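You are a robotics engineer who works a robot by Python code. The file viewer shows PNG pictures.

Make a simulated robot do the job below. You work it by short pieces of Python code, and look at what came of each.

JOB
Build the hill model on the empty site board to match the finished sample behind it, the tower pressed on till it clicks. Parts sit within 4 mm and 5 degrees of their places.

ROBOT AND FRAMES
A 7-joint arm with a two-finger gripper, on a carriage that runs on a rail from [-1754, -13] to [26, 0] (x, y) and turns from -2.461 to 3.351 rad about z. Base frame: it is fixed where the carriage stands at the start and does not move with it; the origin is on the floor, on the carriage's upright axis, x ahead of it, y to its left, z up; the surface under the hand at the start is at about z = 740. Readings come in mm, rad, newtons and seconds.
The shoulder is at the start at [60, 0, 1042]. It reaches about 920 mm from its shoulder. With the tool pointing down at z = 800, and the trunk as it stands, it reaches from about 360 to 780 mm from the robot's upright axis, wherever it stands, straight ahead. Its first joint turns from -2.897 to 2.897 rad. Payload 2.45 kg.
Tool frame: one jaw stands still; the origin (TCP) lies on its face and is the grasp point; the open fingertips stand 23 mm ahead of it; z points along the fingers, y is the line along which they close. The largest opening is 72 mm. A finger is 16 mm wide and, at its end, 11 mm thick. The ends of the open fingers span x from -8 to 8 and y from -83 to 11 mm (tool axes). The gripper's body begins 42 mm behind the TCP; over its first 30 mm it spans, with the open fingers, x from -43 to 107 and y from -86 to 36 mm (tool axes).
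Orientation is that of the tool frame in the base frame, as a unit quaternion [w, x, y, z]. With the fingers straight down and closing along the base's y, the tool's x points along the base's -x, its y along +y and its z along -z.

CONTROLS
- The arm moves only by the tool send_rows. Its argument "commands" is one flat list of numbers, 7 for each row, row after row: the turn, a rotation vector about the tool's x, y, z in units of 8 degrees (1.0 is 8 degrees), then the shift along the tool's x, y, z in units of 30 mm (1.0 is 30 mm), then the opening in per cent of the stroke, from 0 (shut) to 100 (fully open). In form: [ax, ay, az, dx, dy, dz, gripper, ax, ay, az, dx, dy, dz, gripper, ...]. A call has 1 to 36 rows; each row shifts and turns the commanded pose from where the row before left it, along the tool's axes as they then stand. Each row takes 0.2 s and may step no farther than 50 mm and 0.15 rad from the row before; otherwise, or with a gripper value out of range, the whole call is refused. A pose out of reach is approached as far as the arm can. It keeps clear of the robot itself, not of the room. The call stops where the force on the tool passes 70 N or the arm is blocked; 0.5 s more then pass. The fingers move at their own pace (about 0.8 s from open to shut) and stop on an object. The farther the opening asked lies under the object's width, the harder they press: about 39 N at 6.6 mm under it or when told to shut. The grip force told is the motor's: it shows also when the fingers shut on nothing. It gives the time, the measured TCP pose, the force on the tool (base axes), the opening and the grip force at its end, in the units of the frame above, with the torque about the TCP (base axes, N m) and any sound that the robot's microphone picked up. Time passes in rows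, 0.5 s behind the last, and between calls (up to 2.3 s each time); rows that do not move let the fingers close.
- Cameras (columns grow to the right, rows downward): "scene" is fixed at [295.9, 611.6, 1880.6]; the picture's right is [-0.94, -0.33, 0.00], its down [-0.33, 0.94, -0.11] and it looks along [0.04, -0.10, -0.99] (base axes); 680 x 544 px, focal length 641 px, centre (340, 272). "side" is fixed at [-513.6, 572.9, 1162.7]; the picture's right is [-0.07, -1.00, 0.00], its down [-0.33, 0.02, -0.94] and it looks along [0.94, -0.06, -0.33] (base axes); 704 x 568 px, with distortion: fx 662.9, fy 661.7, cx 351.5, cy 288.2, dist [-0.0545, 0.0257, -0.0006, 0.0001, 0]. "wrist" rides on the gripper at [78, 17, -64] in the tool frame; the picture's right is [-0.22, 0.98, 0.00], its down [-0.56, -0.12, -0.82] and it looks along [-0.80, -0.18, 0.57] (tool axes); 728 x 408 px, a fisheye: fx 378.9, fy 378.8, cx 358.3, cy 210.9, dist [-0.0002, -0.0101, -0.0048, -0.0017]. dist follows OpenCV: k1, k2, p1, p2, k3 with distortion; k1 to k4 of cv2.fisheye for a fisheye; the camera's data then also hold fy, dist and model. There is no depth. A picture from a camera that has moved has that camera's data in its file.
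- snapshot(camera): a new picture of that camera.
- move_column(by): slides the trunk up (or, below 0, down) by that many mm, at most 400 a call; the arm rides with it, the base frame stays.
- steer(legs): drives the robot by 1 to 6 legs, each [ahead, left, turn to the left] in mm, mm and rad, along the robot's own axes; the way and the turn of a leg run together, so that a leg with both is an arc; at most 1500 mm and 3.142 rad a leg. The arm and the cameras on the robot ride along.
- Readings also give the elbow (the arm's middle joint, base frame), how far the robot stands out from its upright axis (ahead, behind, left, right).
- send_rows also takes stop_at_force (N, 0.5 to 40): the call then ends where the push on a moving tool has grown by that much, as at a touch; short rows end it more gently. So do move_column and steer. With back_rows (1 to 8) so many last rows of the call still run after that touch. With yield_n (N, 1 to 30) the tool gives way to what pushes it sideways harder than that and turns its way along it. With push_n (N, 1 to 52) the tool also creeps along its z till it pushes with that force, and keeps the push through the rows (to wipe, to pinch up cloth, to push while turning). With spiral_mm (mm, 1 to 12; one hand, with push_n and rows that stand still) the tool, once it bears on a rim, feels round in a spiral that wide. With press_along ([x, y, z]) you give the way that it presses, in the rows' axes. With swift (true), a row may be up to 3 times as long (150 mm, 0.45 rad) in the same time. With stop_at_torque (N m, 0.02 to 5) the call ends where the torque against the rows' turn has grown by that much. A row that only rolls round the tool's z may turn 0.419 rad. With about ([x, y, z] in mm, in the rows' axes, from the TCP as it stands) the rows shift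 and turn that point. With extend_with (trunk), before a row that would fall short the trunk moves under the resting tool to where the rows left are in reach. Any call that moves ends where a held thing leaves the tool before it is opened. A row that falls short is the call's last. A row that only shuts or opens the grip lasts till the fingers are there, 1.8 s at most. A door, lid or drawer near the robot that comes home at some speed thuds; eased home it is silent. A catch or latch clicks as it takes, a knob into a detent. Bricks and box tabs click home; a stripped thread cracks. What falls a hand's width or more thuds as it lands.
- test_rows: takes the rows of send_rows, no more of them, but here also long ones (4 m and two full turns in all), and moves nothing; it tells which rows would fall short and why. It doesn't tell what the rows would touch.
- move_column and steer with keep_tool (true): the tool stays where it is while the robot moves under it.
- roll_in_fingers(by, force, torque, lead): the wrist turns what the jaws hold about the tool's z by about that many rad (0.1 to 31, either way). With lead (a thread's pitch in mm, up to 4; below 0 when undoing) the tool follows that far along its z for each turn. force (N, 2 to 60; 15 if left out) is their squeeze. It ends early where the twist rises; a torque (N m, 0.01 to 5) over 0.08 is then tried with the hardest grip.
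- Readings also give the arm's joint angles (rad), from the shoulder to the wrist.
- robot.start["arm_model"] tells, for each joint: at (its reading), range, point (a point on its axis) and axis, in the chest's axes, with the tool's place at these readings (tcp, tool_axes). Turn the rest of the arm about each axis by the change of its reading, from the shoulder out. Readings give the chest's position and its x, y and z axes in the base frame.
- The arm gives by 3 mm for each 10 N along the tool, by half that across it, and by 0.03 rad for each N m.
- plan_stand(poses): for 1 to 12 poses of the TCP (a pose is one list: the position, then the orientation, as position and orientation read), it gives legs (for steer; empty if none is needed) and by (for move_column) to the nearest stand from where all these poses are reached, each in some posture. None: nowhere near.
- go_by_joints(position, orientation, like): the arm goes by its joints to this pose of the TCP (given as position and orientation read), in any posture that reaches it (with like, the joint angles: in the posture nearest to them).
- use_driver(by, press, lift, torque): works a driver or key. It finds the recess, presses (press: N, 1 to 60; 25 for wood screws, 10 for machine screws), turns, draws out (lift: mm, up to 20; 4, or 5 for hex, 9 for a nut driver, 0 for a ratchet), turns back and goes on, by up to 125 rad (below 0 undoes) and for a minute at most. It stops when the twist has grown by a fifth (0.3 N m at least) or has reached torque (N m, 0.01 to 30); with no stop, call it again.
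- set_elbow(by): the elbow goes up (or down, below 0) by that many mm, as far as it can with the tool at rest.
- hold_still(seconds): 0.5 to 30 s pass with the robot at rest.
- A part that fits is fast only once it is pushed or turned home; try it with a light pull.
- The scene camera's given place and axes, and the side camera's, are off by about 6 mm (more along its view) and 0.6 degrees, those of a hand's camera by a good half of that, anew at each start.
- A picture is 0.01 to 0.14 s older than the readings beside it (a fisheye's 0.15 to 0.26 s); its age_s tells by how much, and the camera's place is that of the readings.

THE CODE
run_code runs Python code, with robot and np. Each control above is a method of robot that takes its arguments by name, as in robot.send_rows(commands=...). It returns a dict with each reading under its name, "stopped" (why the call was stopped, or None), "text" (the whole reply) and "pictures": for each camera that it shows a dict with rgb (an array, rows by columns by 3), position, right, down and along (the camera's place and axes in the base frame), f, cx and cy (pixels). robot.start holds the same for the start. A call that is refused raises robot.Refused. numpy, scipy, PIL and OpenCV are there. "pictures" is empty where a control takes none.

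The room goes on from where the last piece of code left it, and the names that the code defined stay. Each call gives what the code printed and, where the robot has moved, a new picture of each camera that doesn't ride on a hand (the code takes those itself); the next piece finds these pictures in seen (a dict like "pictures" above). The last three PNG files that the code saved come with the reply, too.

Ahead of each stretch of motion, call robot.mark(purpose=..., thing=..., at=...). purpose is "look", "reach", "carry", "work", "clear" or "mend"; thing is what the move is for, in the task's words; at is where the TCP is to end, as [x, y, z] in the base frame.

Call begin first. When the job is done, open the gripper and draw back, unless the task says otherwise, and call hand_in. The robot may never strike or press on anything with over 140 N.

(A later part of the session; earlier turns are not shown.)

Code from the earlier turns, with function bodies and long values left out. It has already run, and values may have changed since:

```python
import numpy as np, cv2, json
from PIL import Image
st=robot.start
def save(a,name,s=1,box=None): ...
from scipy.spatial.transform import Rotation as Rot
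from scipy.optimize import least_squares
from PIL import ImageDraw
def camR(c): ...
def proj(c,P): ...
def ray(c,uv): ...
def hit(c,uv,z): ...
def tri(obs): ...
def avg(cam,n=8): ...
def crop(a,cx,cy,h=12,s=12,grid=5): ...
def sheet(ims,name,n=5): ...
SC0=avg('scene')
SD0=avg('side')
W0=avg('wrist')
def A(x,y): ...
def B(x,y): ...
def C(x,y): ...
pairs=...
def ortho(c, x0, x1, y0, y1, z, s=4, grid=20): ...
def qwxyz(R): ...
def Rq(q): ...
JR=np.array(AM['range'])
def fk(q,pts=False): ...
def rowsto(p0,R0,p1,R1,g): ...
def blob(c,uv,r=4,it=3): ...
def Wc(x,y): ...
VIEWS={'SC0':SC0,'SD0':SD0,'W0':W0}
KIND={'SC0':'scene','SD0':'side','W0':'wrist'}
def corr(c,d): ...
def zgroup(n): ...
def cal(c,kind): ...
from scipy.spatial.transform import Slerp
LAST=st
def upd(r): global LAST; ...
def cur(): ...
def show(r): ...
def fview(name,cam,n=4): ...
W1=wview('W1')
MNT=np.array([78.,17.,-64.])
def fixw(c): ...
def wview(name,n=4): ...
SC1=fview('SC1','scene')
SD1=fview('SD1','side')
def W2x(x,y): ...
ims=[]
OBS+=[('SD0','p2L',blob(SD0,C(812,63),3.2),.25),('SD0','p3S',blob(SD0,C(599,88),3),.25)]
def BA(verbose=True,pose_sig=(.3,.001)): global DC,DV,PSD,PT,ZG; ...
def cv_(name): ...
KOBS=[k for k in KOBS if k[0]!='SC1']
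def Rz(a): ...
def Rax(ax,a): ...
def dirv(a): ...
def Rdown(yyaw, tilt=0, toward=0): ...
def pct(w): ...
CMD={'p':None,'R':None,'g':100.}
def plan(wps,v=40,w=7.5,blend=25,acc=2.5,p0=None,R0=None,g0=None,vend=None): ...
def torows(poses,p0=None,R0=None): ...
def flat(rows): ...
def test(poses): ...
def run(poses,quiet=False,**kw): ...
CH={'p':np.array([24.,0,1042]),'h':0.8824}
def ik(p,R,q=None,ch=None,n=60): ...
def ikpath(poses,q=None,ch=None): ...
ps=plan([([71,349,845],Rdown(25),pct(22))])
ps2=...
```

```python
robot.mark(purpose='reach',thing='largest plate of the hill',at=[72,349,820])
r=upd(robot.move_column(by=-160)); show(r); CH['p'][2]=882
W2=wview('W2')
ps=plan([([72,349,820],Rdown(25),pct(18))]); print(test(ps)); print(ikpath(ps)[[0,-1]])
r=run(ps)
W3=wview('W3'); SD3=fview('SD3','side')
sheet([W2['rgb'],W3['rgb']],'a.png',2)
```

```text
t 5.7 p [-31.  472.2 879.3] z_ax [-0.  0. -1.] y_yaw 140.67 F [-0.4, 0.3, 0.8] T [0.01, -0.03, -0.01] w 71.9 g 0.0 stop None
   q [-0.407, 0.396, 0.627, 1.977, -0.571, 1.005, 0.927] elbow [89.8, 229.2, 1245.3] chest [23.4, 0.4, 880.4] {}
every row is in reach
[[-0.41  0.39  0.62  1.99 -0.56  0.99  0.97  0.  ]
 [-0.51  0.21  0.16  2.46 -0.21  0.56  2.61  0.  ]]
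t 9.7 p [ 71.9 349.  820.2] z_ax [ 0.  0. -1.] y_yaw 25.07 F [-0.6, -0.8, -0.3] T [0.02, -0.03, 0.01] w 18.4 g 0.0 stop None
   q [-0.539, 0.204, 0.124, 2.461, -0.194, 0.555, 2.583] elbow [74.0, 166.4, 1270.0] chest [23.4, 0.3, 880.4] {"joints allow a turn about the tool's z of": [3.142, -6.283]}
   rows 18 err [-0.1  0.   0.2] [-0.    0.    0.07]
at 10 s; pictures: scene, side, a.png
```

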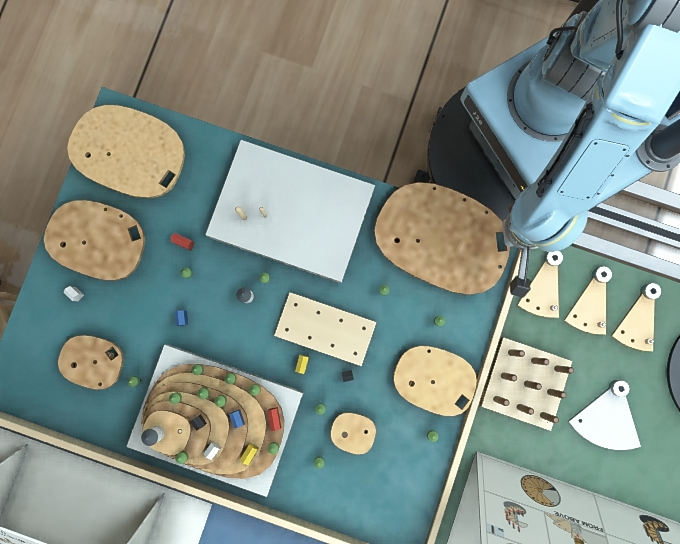

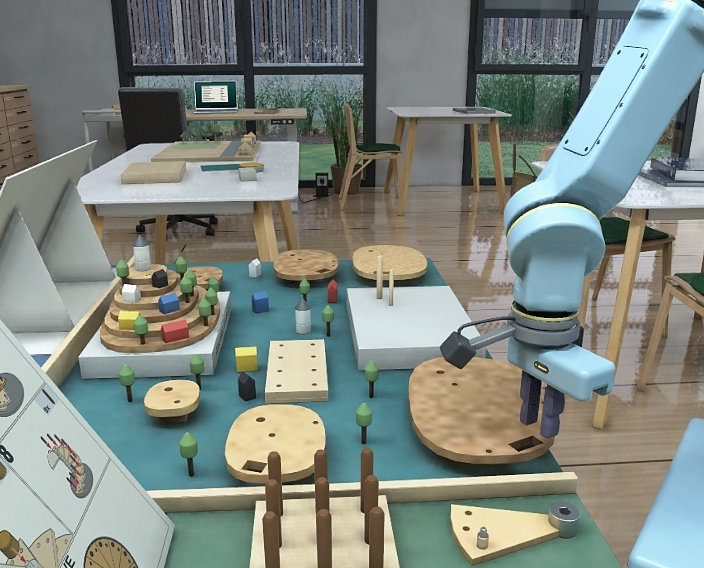

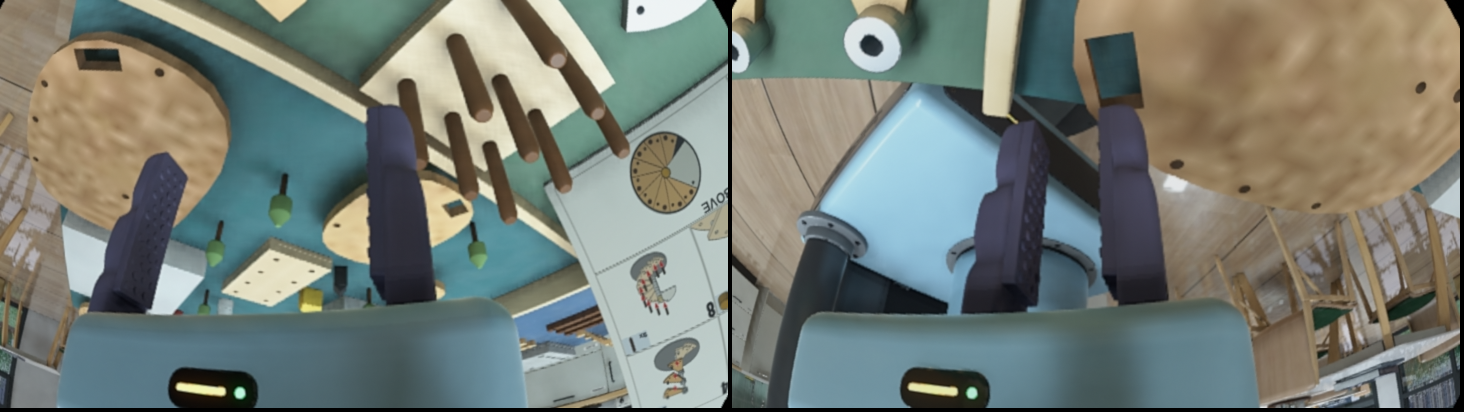

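```python
def addobs(view,items,sig=.25,showname=None):
    c=VIEWS[view]; ims=[]
    for k,rr in items:
        u0=proj(cal(c,KIND[view]),PT[k])[0]; u=blob(c,u0,rr,5); OBS[:]=[o for o in OBS if not(o[0]==view and o[1]==k)]; OBS.append((view,k,u,sig)); print(view,k,u,u-u0)
addobs('W2',[('p1t1',4),('p1t2',5),('p1t3',6),('p1t4',8),('p1S',5.5),('rack2',4),('rack4',4),('rack1',3),('rack3',3)])
addobs('W3',[('p1t1',7),('p1t2',9),('p1t3',11),('p1S',9)],.35)
BA()
for n in ('p1L','p5L','samp_SE','table'): print(n,PT[n],PSD[n],np.hypot(PT[n][0]-24,PT[n][1]))
sheet([ortho(cv_(v),55,105,325,380,ZG['plate'],9,10) for v in ('SC0','W2','W3')],'a.png',3)
```

```text
W2 p1t1 [ 35.36 158.77] [ 2.25 -3.4 ]
W2 p1t2 [ 35.01 118.79] [ 2.75 -4.04]
W2 p1t3 [44.01 83.18] [ 3.43 -4.46]
W2 p1t4 [159.    72.12] [ 4.53 -4.49]
W2 p1S [124.95 196.13] [ 2.28 -3.27]
W2 rack2 [275.84 259.23] [ 1.76 -2.53]
W2 rack4 [311.33 270.88] [ 2.   -2.24]
W2 rack1 [235.28 291.31] [ 0.93 -2.3 ]
W2 rack3 [265.48 300.29] [ 1.32 -1.8 ]
W3 p1t1 [583.77 205.4 ] [-4.22 -1.29]
W3 p1t2 [512.01 188.84] [-3.71 -2.43]
W3 p1t3 [444.26 164.18] [-3.15 -3.37]
W3 p1S [688.33  87.29] [-3.77 -0.45]
scene [8.11 2.49 6.79] [ 0.03 -0.22  0.1 ] sd [3.17 3.22 1.75] [0.16 0.15 0.09]
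side [-1.02  2.65  2.09] [ 0.1   0.09 -0.01] sd [1.06 0.57 1.11] [0.03 0.09 0.04]
wrist [-2.58  0.48 -3.26] [ 0.31 -0.07  0.04] sd [0.39 0.35 0.41] [0.06 0.09 0.07]
{'plate': 770.68, 'board': 776.4, 'rack': 756.72} K [-1.9 -0.   1.8 -0.6  2.3 -0.4  0.5 -1.5  0.6 -0.3  1.1  0.  -1.  -0.9]
SC0 30 rms 0.10 worst board_nr [-0.42  0.15]
SD0 24 rms 0.17 worst board_far_near [-0.01 -0.69]
W0 11 rms 0.24 worst samp_SE [-0.62  0.05] [-0.04  0.07  0.27] [ 0.04  0.09 -0.06]
W1 9 rms 0.10 worst p1t1 [-0.15 -0.22] [ 0.35 -0.29 -0.28] [-0.06 -0.07 -0.12]
W2 9 rms 0.15 worst rack1 [0.37 0.12] [-0.53  0.57 -0.05] [0.02 0.05 0.08]
W3 4 rms 0.43 worst p1t1 [ 0.69 -0.32] [-0.08 -0.04 -0.14] [ 0.02 -0.03  0.11]
p1L [249.32 410.66 770.67] [0.64 0.44 0.6 ] 468.41590294485957
p5L [697.63 798.07 770.66] [1.61 1.33 0.61] 1044.3565190812249
samp_SE [562.65 714.06 776.41] [1.35 1.08 0.69] 894.4400425440435
table [851.45 317.16 739.12] [2.13 1.38 1.23] 886.1484168578361
at 10 s; pictures: a.png
```

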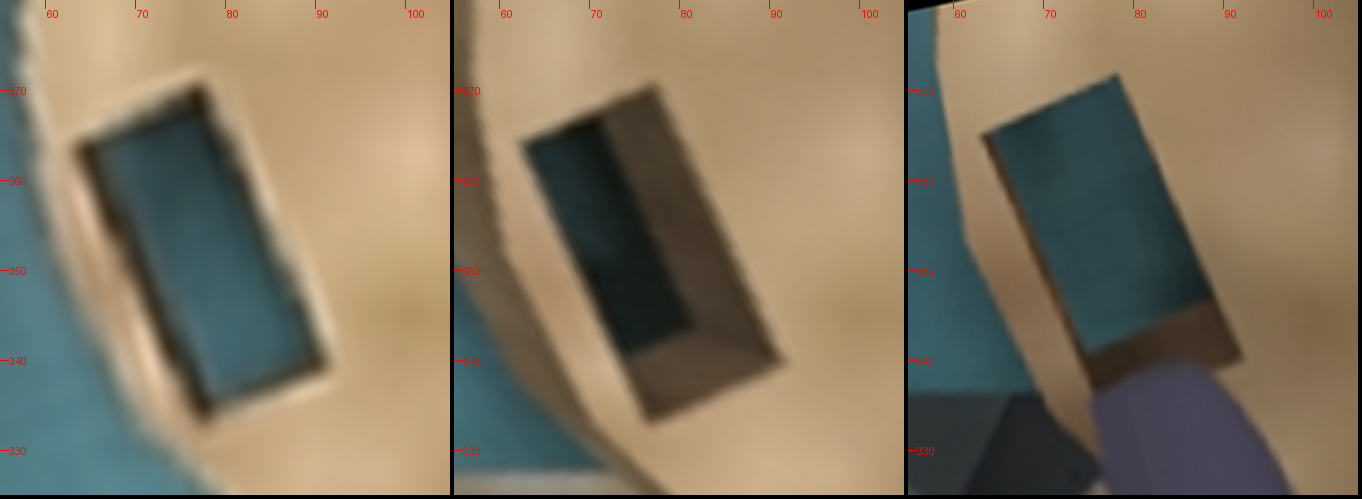

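```python
KOBS=[(v,(p[0],p[1]+(1 if p[1]==0 else -1),p[2]),uv,s*(1 if v=='W1' else 1.5)) for v,p,uv,s in KOBS]
OLD={'W0','W1'}
import inspect
_BA=BA
def BA(verbose=True):
    global DC,PT,ZG,DV,PSD
    cnt={}
    for o in OBS: cnt[o[1]]=cnt.get(o[1],0)+1
    names=sorted(n for n in cnt if cnt[n]>1)
    obs=[o for o in OBS if o[1] in names]; idx={n:i for i,n in enumerate(names)}
    P0=np.array([PT[n] if n in PT else tri([(cal(VIEWS[o[0]],KIND[o[0]]),o[2]) for o in obs if o[1]==n]) for n in names])
    kinds=['scene','side','wrist']; G=['plate','board','rack']; wv=[v for v in VIEWS if KIND[v]=='wrist' and any(o[0]==v for o in obs)]
    byv={v:[o for o in obs if o[0]==v] for v in VIEWS}; byv={v:o for v,o in byv.items() if o}
    pre={v:([idx[o[1]] for o in os],np.array([o[2] for o in os]),np.array([o[3] for o in os])[:,None]) for v,os in byv.items()}
    sig={'scene':[6,6,9,.008,.008,.008],'side':[6,6,9,.008,.008,.008],'wrist':[3,3,4,.005,.005,.005]}
    n0=21+6*len(wv); zi=np.array([(i,G.index(zgroup(n))) for i,n in enumerate(names) if zgroup(n)])
    def un(x): return {k:x[6*i:6*i+6] for i,k in enumerate(kinds)},dict(zip(G,x[18:21])),{v:x[21+6*i:27+6*i] for i,v in enumerate(wv)},x[n0:].reshape(-1,3)
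    def kres(D): return [(proj(corr(VIEWS[v],D[KIND[v]]),VIEWS[v]['tp']+VIEWS[v]['tR']@np.array(p))[0]-uv)/s for v,p,uv,s in KOBS]
    def f(x):
        D,Z,V,P=un(x); r=[]
        for v,(ii,uv,s) in pre.items(): r.append(((proj(corr(VIEWS[v],D[KIND[v]]+(V[v] if v in V else 0)),P[ii])-uv)/s).ravel())
        r+=kres(D)
        for k in kinds: r.append(D[k]/sig[k])
        for v in wv: r.append(V[v]/np.repeat((1.2,.0015) if v in OLD else (.3,.0012),3))
        r.append((P[zi[:,0],2]-x[18:21][zi[:,1]])/.15); r.append([(Z['plate']-770)/3,(Z['board']-775)/3])
        return np.concatenate(r)
    x0=np.concatenate([*[DC[k] for k in kinds],[ZG[g] for g in G],*[DV.get(v,np.zeros(6)) for v in wv],P0.ravel()])
    s=least_squares(f,x0,loss='soft_l1',f_scale=2,x_scale='jac',max_nfev=30); DC,ZG,DV,P=un(s.x); PT=dict(zip(names,P))
    sd_=np.sqrt(np.diag(np.linalg.inv(s.jac.T@s.jac))); PSD=dict(zip(names,sd_[n0:].reshape(-1,3)))
    if verbose:
        for i,k in enumerate(kinds): print(k,DC[k][:3],np.degrees(DC[k][3:]),'sd',sd_[6*i:6*i+3])
        print({k:round(float(v),2) for k,v in ZG.items()},'K',np.array(kres(DC)).ravel().round(1))
        for v,os in byv.items():
            c=corr(VIEWS[v],DC[KIND[v]]+DV.get(v,0)); e=np.array([proj(c,PT[o[1]])[0]-o[2] for o in os]); j=np.argmax(np.hypot(*e.T))
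            print(v,len(os),'rms %.2f'%np.sqrt((e**2).mean()),'worst',os[j][1],e[j],*((DV[v][:3],np.degrees(DV[v][3:])) if v in DV else ''))
cW3=cv_('W3'); pk_uv=proj(cW3,[[63,365.3,770.68],[75.5,337,770.68],[78.3,371.8,770.68],[92.2,340.3,770.68]])
BA()
pk=hit(cv_('W3'),pk_uv,ZG['plate']); print(pk)
t=pk[1]-pk[0]+pk[3]-pk[2]; t/=np.linalg.norm(t); nrm=np.array([-t[1],t[0],0]); yaw=np.degrees(np.arctan2(nrm[1],nrm[0])); wall=pk[0]+t*21; print(yaw,wall)
R1=Rdown(yaw); pg=wall+nrm*1.8; pg[2]=ZG['plate']-10.2+23
r=run(plan([(pg+[0,0,15],R1,pct(14)),(pg,R1,pct(14),5)],v=12,blend=6),stop_at_force=5)
if not r['stopped']:
    W4=wview('W4'); pg2=pg-nrm*1.3
    r=run([(pg2,R1,pct(9)),(pg2,R1,0),(pg2,R1,0)]); W5=wview('W5')
    robot.mark(purpose='carry',thing='largest plate of the hill',at=[float(x) for x in pg2+[0,0,40]])
    r=run(plan([(pg2+[0,0,40],R1,0)],v=10)); W6=wview('W6'); SD6=fview('SD6','side'); SC6=fview('SC6','scene')
    sheet([W4['rgb'][:260,200:],W5['rgb'][:260,200:],W6['rgb'][:260,200:]],'a.png',3); save(SD6['rgb'],'b.png',4,(380,280,630,490))
```

```text
scene [6.32 0.78 3.44] [ 0.11 -0.26  0.09] sd [3.59 3.38 2.57]
side [-1.54  2.78 -0.21] [ 0.1   0.09 -0.01] sd [1.28 0.64 1.55]
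wrist [-2.71  0.35 -3.39] [ 0.33 -0.09  0.08] sd [0.38 0.37 0.45]
{'plate': 769.84, 'board': 775.55, 'rack': 755.83} K [-0.1 -0.1  0.7 -0.2  1.2 -0.   0.8 -1.1  0.8 -0.3 -0.1  0.2 -0.  -0.4]
SC0 30 rms 0.09 worst board_nr [-0.42  0.15]
SD0 24 rms 0.17 worst board_far_near [-0.02 -0.66]
W0 11 rms 0.22 worst p3t2 [0.34 0.42] [-0.12  0.47  1.94] [ 0.04  0.04 -0.14]
W1 9 rms 0.09 worst rack3 [ 0.21 -0.03] [ 1.22 -0.6  -1.01] [-0.03 -0.03 -0.12]
W2 9 rms 0.14 worst rack1 [0.36 0.15] [-0.23  0.21 -0.13] [0.01 0.05 0.04]
W3 4 rms 0.33 worst p1t1 [ 0.58 -0.3 ] [-0.09 -0.13 -0.03] [ 0.01 -0.02  0.16]
[[ 62.84 364.98 769.84]
 [ 75.44 336.53 769.84]
 [ 78.22 371.55 769.84]
 [ 92.23 339.88 769.84]]
23.87683278855988 [ 71.34 345.78 769.84]
t 11.8 p [ 74.  346.2 781.6] z_ax [ 0.  0. -1.] y_yaw 23.67 F [0.2, -0.8, -1.4] T [-0.01, -0.02, 0.01] w 13.8 g 0.1 stop None
   q [-0.569, 0.305, 0.087, 2.506, -0.176, 0.386, 2.674] elbow [73.0, 205.4, 1257.4] chest [23.4, 0.4, 880.4] {"joints allow a turn about the tool's z of": [3.142, -6.283]}
   rows 7 err [ 1.02 -0.31 -1.04] [ 0.    0.   -0.21]
t 12.7 p [ 71.  345.9 783.8] z_ax [-0. -0. -1.] y_yaw 24.08 F [-0.5, 0.2, 0.8] T [0.04, -0.02, 0.01] w 6.1 g 38.3 stop None
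   q [-0.576, 0.302, 0.091, 2.505, -0.18, 0.391, 2.672] elbow [75.8, 200.4, 1257.3] chest [23.4, 0.4, 880.4] {'mean force': [-0.3, 0.14, 0.2], "joints allow a turn about the tool's z of": [3.142, -6.283]}
   rows 3 err [-0.79 -0.08  1.16] [-0.1   0.06  0.21]
t 14.2 p [ 71.4 345.2 822.5] z_ax [-0. -0. -1.] y_yaw 24.08 F [-0.3, 0.4, 0.0] T [0.01, 0.09, 0.0] w 6.1 g 37.9 stop None
   q [-0.51, 0.194, 0.155, 2.468, -0.201, 0.56, 2.604] elbow [75.6, 161.4, 1271.6] chest [23.4, 0.4, 880.6] {"joints allow a turn about the tool's z of": [3.142, -6.283]}
   rows 6 err [-0.39 -0.78 -0.14] [-0.03  0.16  0.21]
at 14 s; pictures: scene, side, a.png, b.png
```

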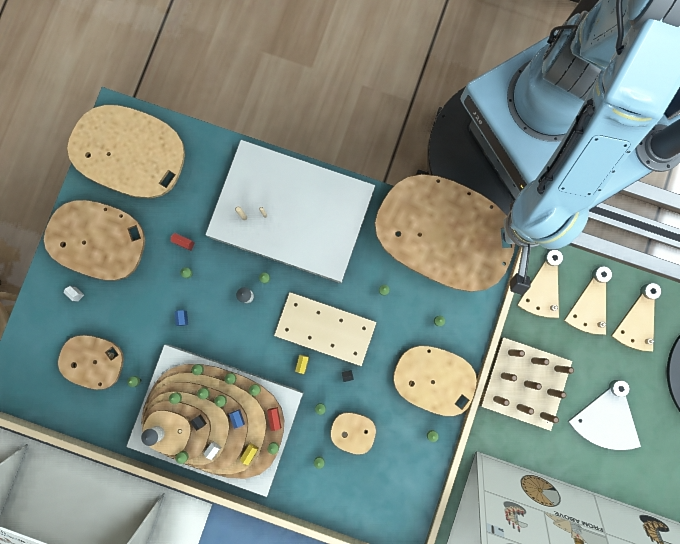

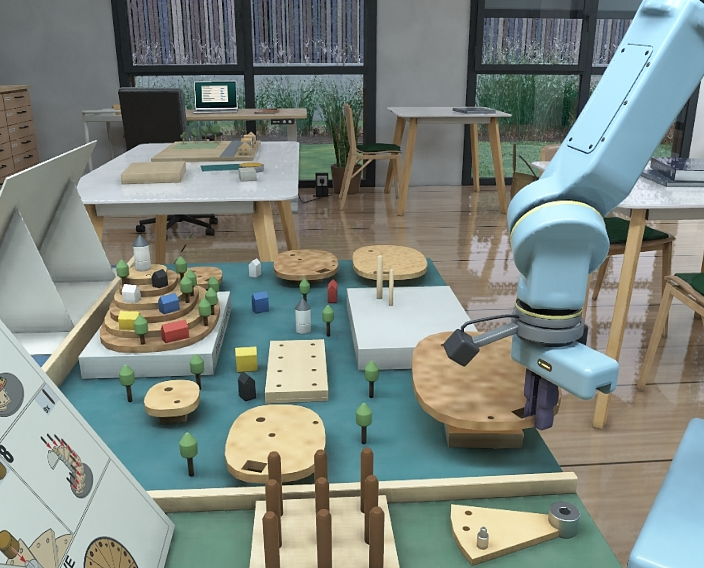

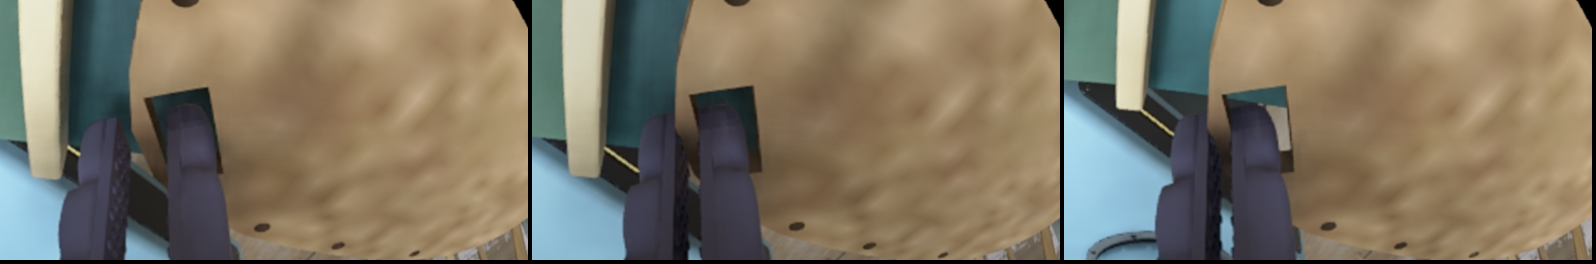

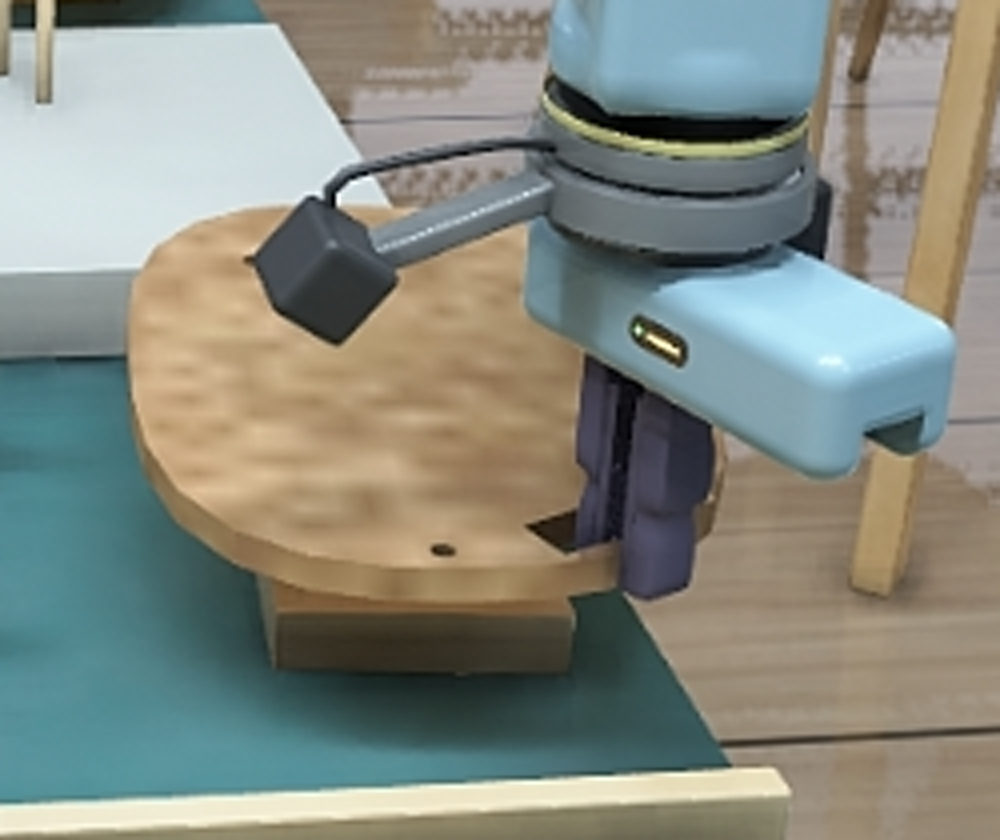

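```python
from scipy.ndimage import map_coordinates
EST={'p':None,'R':None,'v':.25}
EST['p'],EST['R']=np.array(LAST['position'],float)+[.1,.3,-.1],Rq(LAST['orientation'])
def cur(): return EST['p'].copy(),EST['R'].copy()
def upd(r,pred=None,dist=0):
    global LAST; LAST=r; p,R=np.array(r['position'],float),Rq(r['orientation'])
    if pred is None or np.linalg.norm(p-pred[0])>2.2: EST.update(p=p,R=R,v=.25)
    else:
        v=EST['v']+.02+(.0012*dist)**2; K=v/(v+.25)
        EST.update(p=pred[0]+K*(p-pred[0]),R=Rot.from_rotvec(K*Rot.from_matrix(R@pred[1].T).as_rotvec()).as_matrix()@pred[1],v=(1-K)*v)
    return r
LOG=[]
def run(poses,quiet=False,**kw):
    for i in range(0,len(poses),36):
        ch=poses[i:i+36]; p0=cur()[0]; r=robot.send_rows(commands=flat(torows(ch)),**kw)
        upd(r,None if (r['stopped'] or 'push_n' in kw) else ch[-1],np.linalg.norm(ch[-1][0]-p0)); CMD.update(p=ch[-1][0],R=ch[-1][1],g=ch[-1][2])
        LOG.append((ch[-1],{k:v for k,v in r.items() if k not in('pictures',)}))
        if r['stopped']: break
    if not quiet:
        show(r); print('   rows',len(poses),'err',np.array(r['position'])-poses[-1][0],np.degrees(Rot.from_matrix(Rq(r['orientation'])@poses[-1][1].T).as_rotvec()))
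    return r
def show(r):
    p,R=np.array(r['position']),Rq(r['orientation'])
    print('t',r['time_s'],'p',p,'z_ax',R[:,2].round(3).tolist(),'y_yaw %.2f'%np.degrees(np.arctan2(R[1,1],R[0,1])),'F',r['contact_force'],'T',r['torque'],'w',r['width'],'g',r['grasp_force'],'stop',r['stopped'])
    print('   q',r['joint angles'],'chest z',r['chest position'][2],{k:v for k,v in r.items() if k not in st and k!='pictures' and not k.startswith('joints allow')})
def chan(c,w): return c['rgb'].astype(float)@np.array(w,float)
def edges_cyl(c,xy,zs,rad,w,span=2.5,sign=1):
    # lateral places of both silhouette edges of an upright cylinder, seen from camera c
    g=chan(c,w); v=np.array([xy[0],xy[1]])-np.array(c['position'])[:2]; v/=np.linalg.norm(v); n=np.array([-v[1],v[0],0])
    s=np.arange(-rad-span-1,rad+span+1,.05); prof=0
    for z in zs:
        uv=proj(c,np.array([xy[0],xy[1],z])+s[:,None]*n); prof=prof+map_coordinates(g,[uv[:,1],uv[:,0]],order=3,mode='nearest')
    d=np.gradient(prof/len(zs))*sign; out=[]
    for sg in (-1,1):
        m=np.abs(s-sg*rad)<span; dd=np.where(m,-sg*d,0); ww=np.clip(dd-.5*dd.max(),0,None); out.append((ww*s).sum()/ww.sum())
    return n[:2],(out[0]+out[1])/2,out[1]-out[0]
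def axis_fit(cams,xy,zs,rad,w,it=3,sign=1,wts=None,verbose=True):
    xy=np.array(xy,float)
    for _ in range(it):
        E=[edges_cyl(c,xy,z,rad,w,sign=sign) for c,z in zip(cams,zs)]; W=np.array(wts or [1]*len(E),float)
        A_=np.array([e[0] for e in E]); b=np.array([e[1] for e in E]); d=np.linalg.lstsq(A_*W[:,None],b*W,rcond=None)[0]; xy=xy+d
    if verbose: print('  xy',xy,'res',b-A_@d,'dia',np.array([e[2] for e in E]))
    return xy
zb=ZG['board']
PIN={}
for k,rad,h in (('pinL',4,75),('pinS',3,61)):
    top=tri([(cv_('SC0'),pairs[k+'_top'][0]),(cv_('SD0'),pairs[k+'_top'][1])]); print(k,top,tri([(cv_('SC0'),pairs[k+'_bot'][0]),(cv_('SD0'),pairs[k+'_bot'][1])]))
    PIN[k]=axis_fit([cv_('SC0'),cv_('SD0'),cv_('W0')],top[:2],[np.arange(zb+20,zb+h-10,2),np.arange(zb+5,zb+22,1),np.arange(zb+(25 if k=='pinL' else 8),zb+(45 if k=='pinL' else 30),2)],rad,[1,0,-1])
d=PIN['pinL']-PIN['pinS']; print(np.linalg.norm(d),np.degrees(np.arctan2(d[1],d[0])))
for i in '13456':
    d=PT[f'p{i}L']-PT[f'p{i}S']; print(i,np.linalg.norm(d),np.degrees(np.arctan2(d[1],d[0])))
def fitplate(model,T0,obs,it=2,verbose=True):
    # model: name->point (as it lay at the start); T=(R,t); obs: (cam,[names],radius mm)
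    R,t=T0
    for _ in range(it):
        O=[]
        for c,names in obs:
            for n in names:
                P=R@model[n]+t; u0=proj(c,P)[0]; sc_=max(np.linalg.norm(proj(c,P+e)[0]-u0) for e in np.eye(3)[:2]); rr=(5 if n[-1]=='L' else 3.7)*sc_+1.5
                O.append((c,n,blob(c,u0,rr,5),np.linalg.norm(P-c['position'])/c['f']))
        c0=np.mean([R@v+t for v in model.values()],0)
        def TT(x): dR=Rot.from_rotvec(x[3:]).as_matrix(); return dR@R,dR@(t-c0)+c0+x[:3]
        def f(x):
            Rn,tn=TT(x); return np.concatenate([(proj(c,Rn@model[n]+tn)[0]-u)*m/(.15+.1*m) for c,n,u,m in O]+[x[:3]/10,x[3:]/.1])
        s=least_squares(f,np.zeros(6),loss='soft_l1'); R,t=TT(s.x)
    if verbose: print('  res',[(n,(proj(c,R@model[n]+t)[0]-u).round(1).tolist()) for c,n,u,m in O])
    return R,t
M1={n:PT[n].copy() for n in PT if n.startswith('p1')}
T1=fitplate(M1,(np.eye(3),np.array([-.5,-.5,39.])),[(cv_('SC6'),['p1L','p1S','p1t1','p1t2','p1t4']),(cv_('SD6'),['p1t4']),(cv_('W6'),['p1t1','p1t2','p1t3'])])
print(np.degrees(Rot.from_matrix(T1[0]).as_rotvec()),[T1[0]@M1[n]+T1[1]-M1[n] for n in ('p1L','p1t4')])
```

```text
pinL [513.78 462.78 850.42] [514.   462.94 776.22]
  xy [514.33 462.73] res [-0.07  0.12 -0.07] dia [9.24 9.56 9.56]
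pinS [480.54 447.8  836.89] [481.24 447.77 775.83]
  xy [481.32 447.43] res [-0.15  0.27 -0.16] dia [6.53 6.67 6.53]
36.38225719793681 24.881227961981892
1 36.31012689339279 19.094432942860823
3 36.49589657526491 25.03158858077624
4 36.13871874219308 23.618446446017597
5 36.02348462302369 27.514806336022136
6 36.27496095673427 27.128363065484685
  res [('p1L', [0.1, 0.2]), ('p1S', [-0.0, 0.0]), ('p1t1', [-0.1, 0.2]), ('p1t2', [-0.2, 0.1]), ('p1t4', [-0.2, 0.1]), ('p1t4', [0.2, -0.1]), ('p1t1', [-0.7, 0.3]), ('p1t2', [-0.3, 0.0]), ('p1t3', [0.2, -0.1])]
[ 0.11  0.15 -1.25] [array([ 3.04, -4.02, 38.34]), array([ 2.72, -0.01, 38.79])]
at 14 s; pictures: none, as the robot has not moved
```

```python
def yaw_of(d): return np.degrees(np.arctan2(d[1],d[0]))
def place_pose(model,T,i,ztop,hand=None):
    # hand pose that puts the plate level with its holes on the pins and its top at ztop
    p,R=hand or cur(); L=T[0]@model[f'p{i}L']+T[1]; S=T[0]@model[f'p{i}S']+T[1]; nz=T[0][:,2]
    ax=np.cross(nz,[0,0,1]); Rl=Rot.from_rotvec(ax/max(np.linalg.norm(ax),1e-9)*np.arccos(np.clip(nz[2],-1,1))).as_matrix()
    Q=Rz(yaw_of(PIN['pinL']-PIN['pinS'])-yaw_of(Rl@(L-S)))@Rl
    m=np.append((PIN['pinL']+PIN['pinS'])/2,ztop)
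    return m+Q@(p-(L+S)/2),Q@R
def carryT(T,h0,h1):
    Q=h1[1]@h0[1].T; return Q@T[0],Q@(T[1]-h0[0])+h1[0]
h0=cur(); ph,Rh=place_pose(M1,T1,1,866); print(ph,yaw_of(Rh[:,1]))
robot.mark(purpose='carry',thing='largest plate of the hill',at=[float(x) for x in ph])
mid=h0[0]+(ph-h0[0])*.35; mid[2]=ph[2]+8
r=run(plan([(mid,Slerp([0,1],Rot.from_matrix([h0[1],Rh]))(.4).as_matrix(),0),(ph+[0,0,4],Rh,0),(ph,Rh,0,8)],v=28,blend=[50,4]))
W7=wview('W7'); SD7=fview('SD7','side'); SC7=fview('SC7','scene')
T1=fitplate(M1,carryT(T1,h0,cur()),[(cv_('SC7'),['p1L','p1S','p1t1','p1t2']),(cv_('SD7'),['p1t4']),(cv_('W7'),['p1t1','p1t2','p1t3'])])
print(np.degrees(Rot.from_matrix(T1[0]).as_rotvec()),[T1[0]@M1['p1'+n]+T1[1]-np.append(PIN['pin'+n],0) for n in 'LS'])
sheet([cv2.resize(SC7['rgb'][130:290,190:390],None,fx=4,fy=4,interpolation=cv2.INTER_CUBIC),cv2.resize(SD7['rgb'][200:360,320:520],None,fx=4,fy=4,interpolation=cv2.INTER_CUBIC)],'a.png',2)
```

```text
[341.57 379.86 879.86] 31.11566069231418
t 17.3 p [341.6 378.6 879.9] z_ax [0.003, 0.001, -1.0] y_yaw 31.02 F [-0.3, 0.1, -1.1] T [-0.01, 0.13, -0.01] w 6.1 g 37.9 stop None
   q [-0.023, 0.335, -0.042, 1.977, -0.241, 0.967, 1.628] chest z 880.6 {}
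   rows 13 err [ 0.03 -1.26  0.04] [ 0.19 -0.15 -0.09]
  res [('p1L', [-0.8, 0.3]), ('p1S', [-0.8, 0.0]), ('p1t1', [-1.0, 0.2]), ('p1t2', [-0.8, 0.7]), ('p1t4', [0.1, 0.0]), ('p1t1', [-3.4, 0.2]), ('p1t2', [-2.4, 0.0]), ('p1t3', [-0.5, 0.2])]
[0.35 0.29 5.34] [array([  1.78,  -3.16, 865.08]), array([  1.72,  -2.87, 865.24])]
at 17 s; pictures: scene, side, a.png
```

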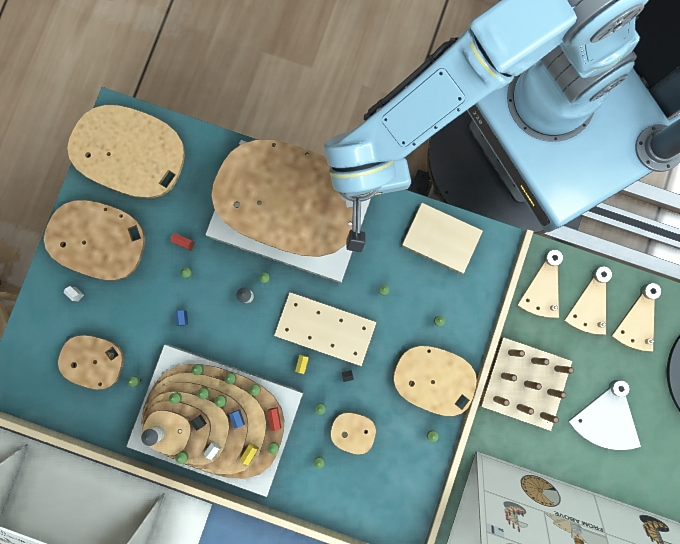

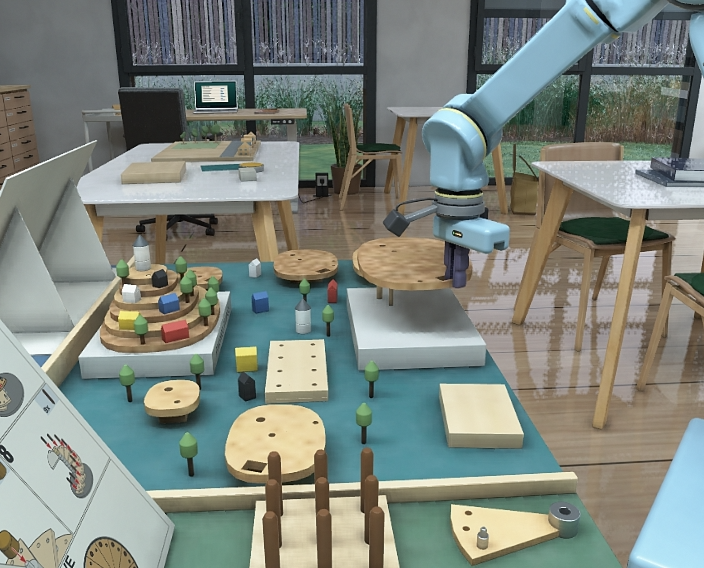

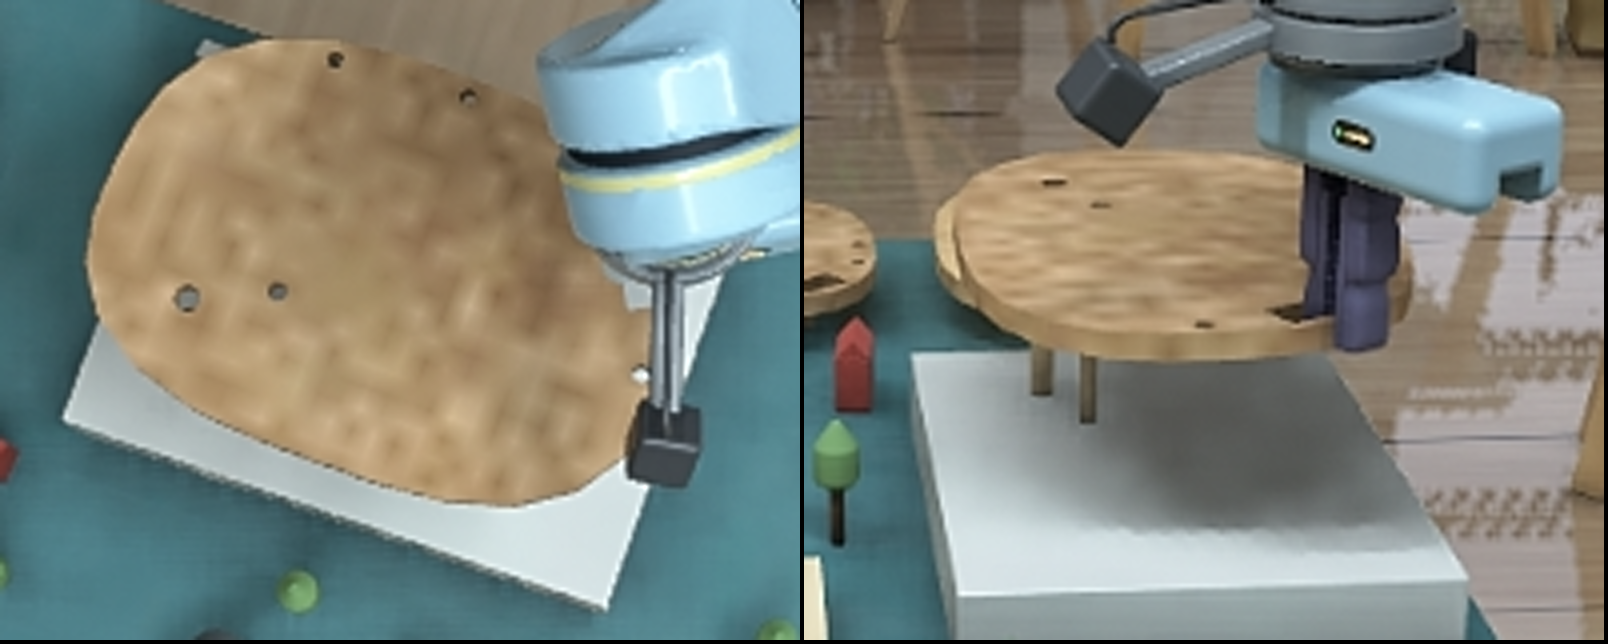

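```python
def blob(c,uv,r=4,it=3,w=(1,0,-.8)):
    g=c['rgb'].astype(float)@np.array(w,float); u,v=uv
    for _ in range(it):
        x0,y0=int(round(u)),int(round(v)); R=int(np.ceil(r))+2
        Y,X=np.mgrid[y0-R:y0+R+1,x0-R:x0+R+1]; p=g[np.clip(Y,0,g.shape[0]-1),np.clip(X,0,g.shape[1]-1)]; d=np.hypot(X-u,Y-v)
        bg=np.median(p[(d>r)&(d<r+2)]); lo=p[d<=r].min()
        ww=np.clip(((bg-p)/(bg-lo)-.15)/.4,0,1)*(d<=r); u,v=(ww*X).sum()/ww.sum(),(ww*Y).sum()/ww.sum()
    return np.array([u,v])
Tp=carryT((Rz(-1.25),np.zeros(3)),h0,h0)
Ta=fitplate(M1,T1,[(cv_('SC7'),['p1L','p1S','p1t1','p1t2']),(cv_('SD7'),['p1t4','p1L','p1S']),(cv_('W7'),['p1t1','p1t2','p1t3'])])
def rep(T,M,i): print(np.degrees(Rot.from_matrix(T[0]).as_rotvec()),[T[0]@M[f'p{i}'+n]+T[1]-np.append(PIN['pin'+n],0) for n in 'LS'])
rep(Ta,M1,1)
Tb=fitplate(M1,T1,[(cv_('SC7'),['p1L','p1S','p1t1','p1t2']),(cv_('SD7'),['p1t4','p1L','p1S'])]); rep(Tb,M1,1)
from scipy.ndimage import gaussian_filter
def hp(c): g=np.log(c['rgb'].astype(float)@np.array([.5,.4,.1])+5); return gaussian_filter(g,.7)-gaussian_filter(g,3)
def texfit(ref,c,pts,T):
    u=proj(ref,pts); a=map_coordinates(hp(ref),[u[:,1],u[:,0]],order=3); g=hp(c); c0=(pts@T[0].T+T[1]).mean(0)
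    def TT(x): return Rz(x[2])@T[0],Rz(x[2])@(T[1]-c0)+c0+[x[0],x[1],0]
    def f(x):
        R,t=TT(x); u=proj(c,pts@R.T+t); return map_coordinates(g,[u[:,1],u[:,0]],order=1)-a
    s=least_squares(f,np.zeros(3),diff_step=None,x_scale=1,jac='3-point',loss='soft_l1',f_scale=.01); print('  tex',s.x,'corr %.2f'%np.corrcoef(a,f(s.x)+a)[0,1]); return TT(s.x)
X,Y=np.meshgrid(np.arange(150,280,1.5),np.arange(320,450,1.5)); pts=np.stack([X.ravel(),Y.ravel(),np.full(X.size,ZG['plate'])],1)
m=(((pts[:,0]-177)/103)**2+((pts[:,1]-380)/72)**2<1)&(np.linalg.norm(pts-M1['p1L'],axis=1)>16)&(np.linalg.norm(pts-M1['p1S'],axis=1)>14); pts=pts[m]
Tc=texfit(cv_('SC0'),cv_('SC7'),pts,Tb); rep(Tc,M1,1)
for v in ('W5','W6','W7'):
    c=cal(VIEWS[v],'wrist'); print(v,[blob(c,u,9).round(2).tolist() for u in ((462,226),(538,245),(616,253))])
```

```text
res [('p1L', [-0.5, 0.0]), ('p1S', [-0.5, -0.1]), ('p1t1', [-0.6, 0.2]), ('p1t2', [-0.6, 0.3]), ('p1t4', [0.2, -0.1]), ('p1L', [-0.5, -0.0]), ('p1S', [-0.4, 0.2]), ('p1t1', [-4.1, 0.6]), ('p1t2', [-3.8, 0.1]), ('p1t3', [-2.4, -0.0])]
[0.67 0.15 5.27] [array([  0.86,  -3.14, 866.15]), array([  0.79,  -2.81, 866.15])]
  res [('p1L', [0.0, -0.1]), ('p1S', [0.0, -0.1]), ('p1t1', [-0.0, -0.1]), ('p1t2', [0.1, 0.1]), ('p1t4', [0.0, -0.0]), ('p1L', [-0.2, -0.0]), ('p1S', [-0.1, 0.1])]
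[-0.47 -0.01  5.07] [array([  0.12,  -3.5 , 866.39]), array([ -0.  ,  -3.05, 866.56])]
  tex [ 0.17  0.08 -0.06] corr 0.99
[-0.47 -0.01  5.  ] [array([  0.33,  -3.46, 866.39]), array([  0.19,  -2.98, 866.56])]
W5 [[464.22, 225.88], [536.97, 245.53], [611.7, 260.7]]
W6 [[463.91, 225.89], [536.29, 245.27], [611.49, 260.82]]
W7 [[463.42, 226.04], [536.03, 245.13], [612.14, 258.47]]
at 17 s; pictures: none, as the robot has not moved
```

```python
Rm0=camR(W0)@W0['tR']
for v in ('W0','W1','W2','W3','W4','W5','W6','W7'):
    c=VIEWS[v]; Rt=camR(c).T@Rm0
    print(v,c['tR'].T@(c['pos_given']-c['tp']),np.degrees(Rot.from_matrix(Rt@c['tR'].T).as_rotvec()),'yaw %.2f'%yaw_of(Rt[:,1]))
# where the wrist camera really is, from the plate it holds and from the fixed cameras' fit of that plate
def resect(c,pts,uvs):
    s=least_squares(lambda x:np.concatenate([(proj(corr(c,x),pts)-uvs).ravel()/.3,x[:3]/3,x[3:]/.02]),np.zeros(6)); return s.x,s.fun[:-6]*.3
print(LAST['text'])
p,R=fk(np.array(LAST['joint angles'])); Rc=np.array(LAST['chest axes']).T; print(Rc@p+LAST['chest position'],yaw_of((Rc@R)[:,1]))
Image.fromarray(W7['rgb']).resize((1456,816),Image.BICUBIC).save('a.png')
```

```text
W0 [ 79.6  18.5 -64.8] [0. 0. 0.] yaw 90.00
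W1 [ 79.99  20.95 -64.9 ] [ 0.06 -0.03 -0.06] yaw 140.61
W2 [ 80.03  18.02 -65.14] [-0.01 -0.04 -0.17] yaw 140.50
W3 [ 77.86  16.22 -64.1 ] [ 0.02 -0.02 -0.02] yaw 25.05
W4 [ 79.34  15.78 -65.8 ] [-0.03  0.   -0.03] yaw 23.64
W5 [ 78.78  15.85 -65.11] [ 0.09 -0.1   0.09] yaw 24.17
W6 [ 78.3   16.61 -65.4 ] [-0.03 -0.03 -0.11] yaw 23.97
W7 [ 78.61  15.74 -65.7 ] [-0.11 -0.03 -0.03] yaw 31.03
time_s: 17.3
position: [341.6, 378.6, 879.9]
orientation: [0.001, 0.492, 0.87, 0.001]
contact_force: [-0.3, 0.1, -1.1]
torque: [-0.01, 0.13, -0.01]
width: 6.1
grasp_force: 37.9
joint angles: [-0.023, 0.335, -0.042, 1.977, -0.241, 0.967, 1.628]
elbow: [168.1, 178.7, 1252.4]
joints allow a turn about the tool's z of: [3.665, -5.236]
trunk travel left (down, up): [-365.0, 225.0]
robot x, y, heading: [19.2, -2.4, 0.881]
stands out: [562.0, 1367.0, 1604.0, 241.0]
chest position: [23.4, 0.4, 880.6]
chest axes: [[0.635, 0.7725, 0.0], [-0.7725, 0.635, 0.0], [0.0, 0.0, 1.0]]
[341.43 379.32 879.23] 31.01686060425861
at 17 s; pictures: a.png
```

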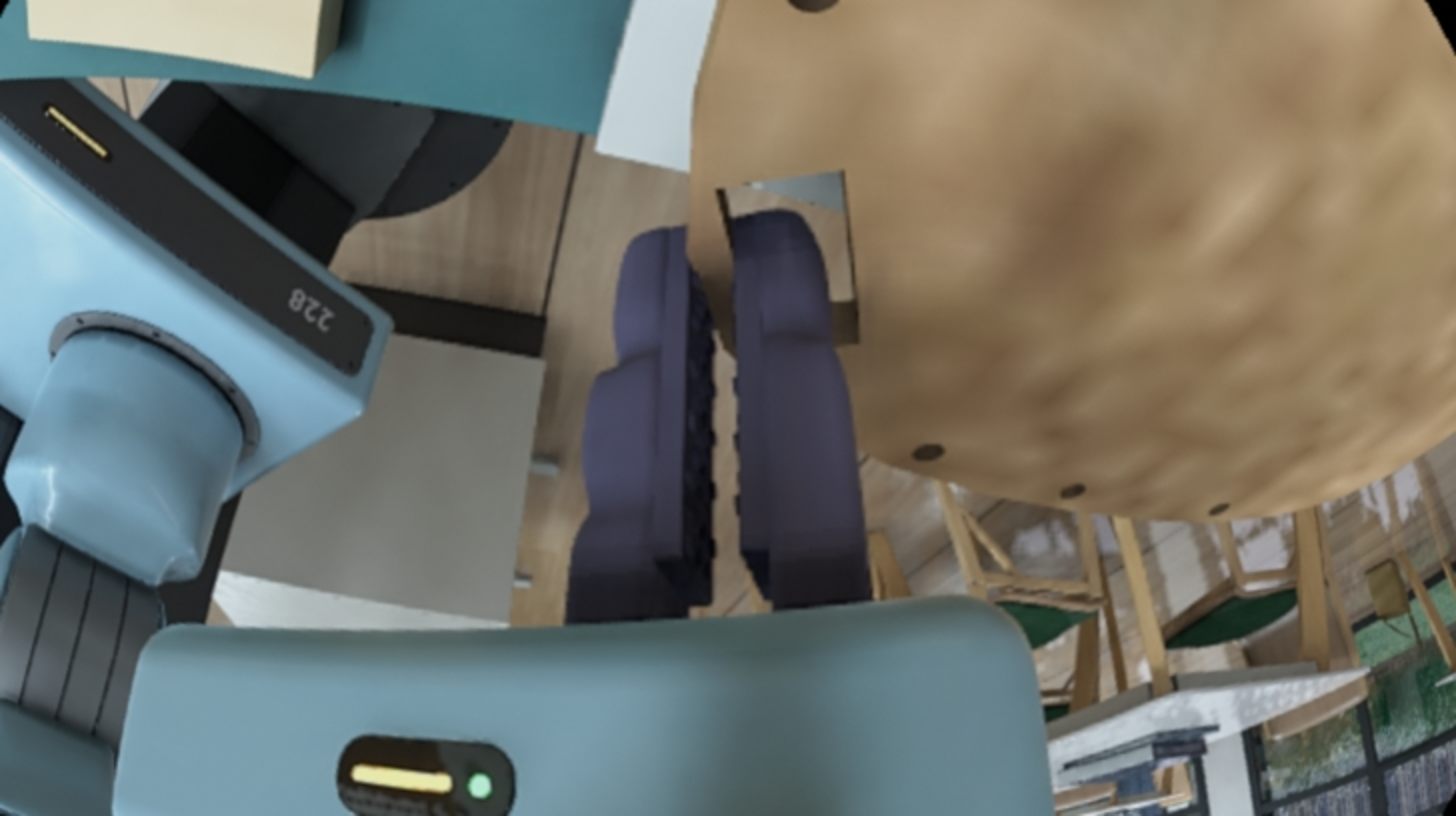

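```python
def plate_fix(M,T,i,scn,sdn,pts=None,sc_names=None,sd_names=None):
    T=fitplate(M,T,[(cv_(scn),[f'p{i}'+n for n in sc_names]),(cv_(sdn),[f'p{i}'+n for n in sd_names])])
    if pts is not None: T=texfit(cv_('SC0'),cv_(scn),pts,T)
    rep(T,M,i); return T
pts1=pts; T1=Tc; h0=cur(); ph,Rh=place_pose(M1,T1,1,863); print(ph-h0[0])
r=run(plan([(ph,Rh,0)],v=3,w=.6))
SD8=fview('SD8','side'); SC8=fview('SC8','scene')
T1=plate_fix(M1,carryT(T1,h0,cur()),1,'SC8','SD8',pts1,['L','S','t1','t2'],['t4','L','S'])
sheet([crop(SC8['rgb'],248,205,22,16),crop(SD8['rgb'],388,270,35,10)[:720,:720].repeat(1,0)][:1],'a.png',1)
```

```text
[ 0.76  0.98 -3.98]
t 18.2 p [342.8 378.9 875.8] z_ax [0.005, 0.009, -1.0] y_yaw 31.43 F [0.5, -0.1, -1.1] T [-0.08, 0.11, 0.01] w 6.1 g 37.7 stop None
   q [-0.016, 0.34, -0.038, 1.983, -0.229, 0.942, 1.62] chest z 880.6 {}
   rows 3 err [ 0.46 -1.18 -0.11] [ 0.06 -0.22 -0.41]
  res [('p1L', [0.0, -0.0]), ('p1S', [0.0, -0.1]), ('p1t1', [0.1, 0.1]), ('p1t2', [-0.0, -0.1]), ('p1t4', [-0.0, -0.0]), ('p1L', [-0.0, -0.1]), ('p1S', [-0.1, 0.1])]
  tex [0.16 0.01 0.02] corr 0.99
[0.42 0.37 5.89] [array([  0.69,   0.42, 863.25]), array([  0.78,   0.4 , 863.44])]
at 18 s; pictures: scene, side, a.png
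```

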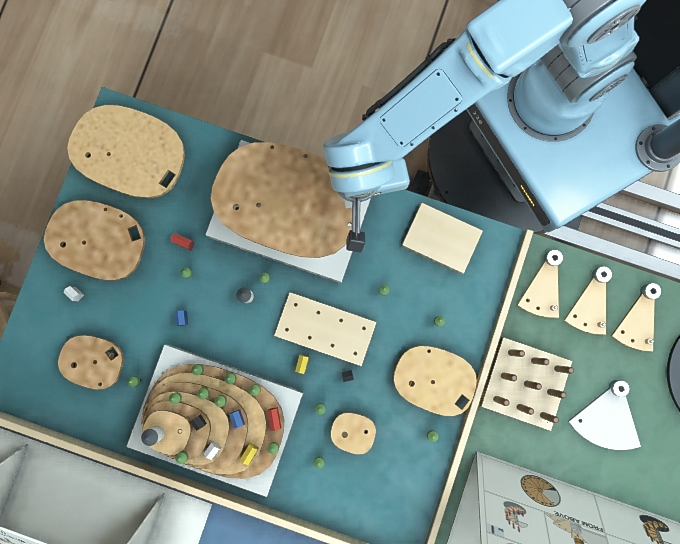

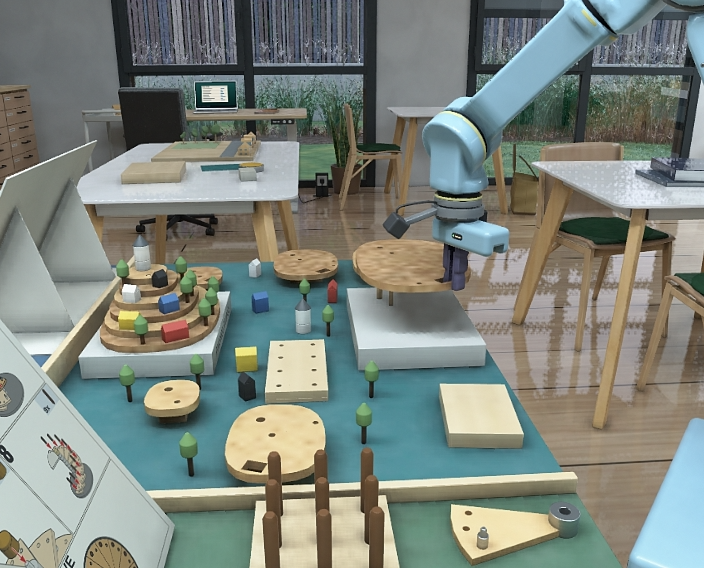

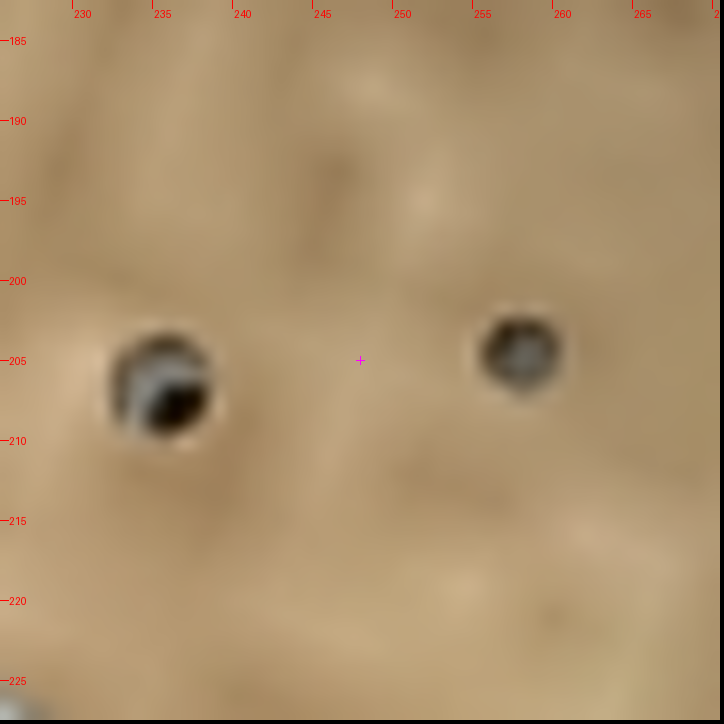

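```python
h0=cur(); ph,Rh=place_pose(M1,T1,1,863); ph=h0[0]+(ph-h0[0])*[.8,.8,1]; Rh=Slerp([0,1],Rot.from_matrix([h0[1],Rh]))(.6).as_matrix()
pe=ph+[0,0,786.3-863]
robot.mark(purpose='carry',thing='largest plate of the hill',at=[float(x) for x in pe])
r=run(plan([(ph-[0,0,1],Rh,0,2),(ph-[0,0,22],Rh,0,2.5),(pe,Rh,0,5)],v=5,w=.6,blend=1),stop_at_force=2)
SD9=fview('SD9','side'); SC9=fview('SC9','scene')
sheet([cv2.resize(SC9['rgb'][130:290,190:390],None,fx=4,fy=4,interpolation=cv2.INTER_CUBIC),cv2.resize(SD9['rgb'][220:380,320:520],None,fx=4,fy=4,interpolation=cv2.INTER_CUBIC)],'a.png',2)
```

```text
t 20.3 p [342.1 379.1 861.9] z_ax [0.004, -0.0, -1.0] y_yaw 31.59 F [-0.2, 0.1, -0.9] T [-0.04, 0.04, 0.06] w 6.1 g 38.1 stop stopped in row 8: the force on the tool changed by as much as was asked; the commanded pose now lies on the row's line, as far along as the tool got
   q [-0.023, 0.365, -0.042, 1.998, -0.223, 0.906, 1.637] chest z 880.6 {'stopped in row 8': "the force on the tool changed by as much as was asked; the commanded pose now lies on the row's line, as far along as the tool got"}
   rows 22 err [ 0.33 -0.46 63.61] [-0.23  0.13 -0.03]
at 20 s; pictures: scene, side, a.png
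```

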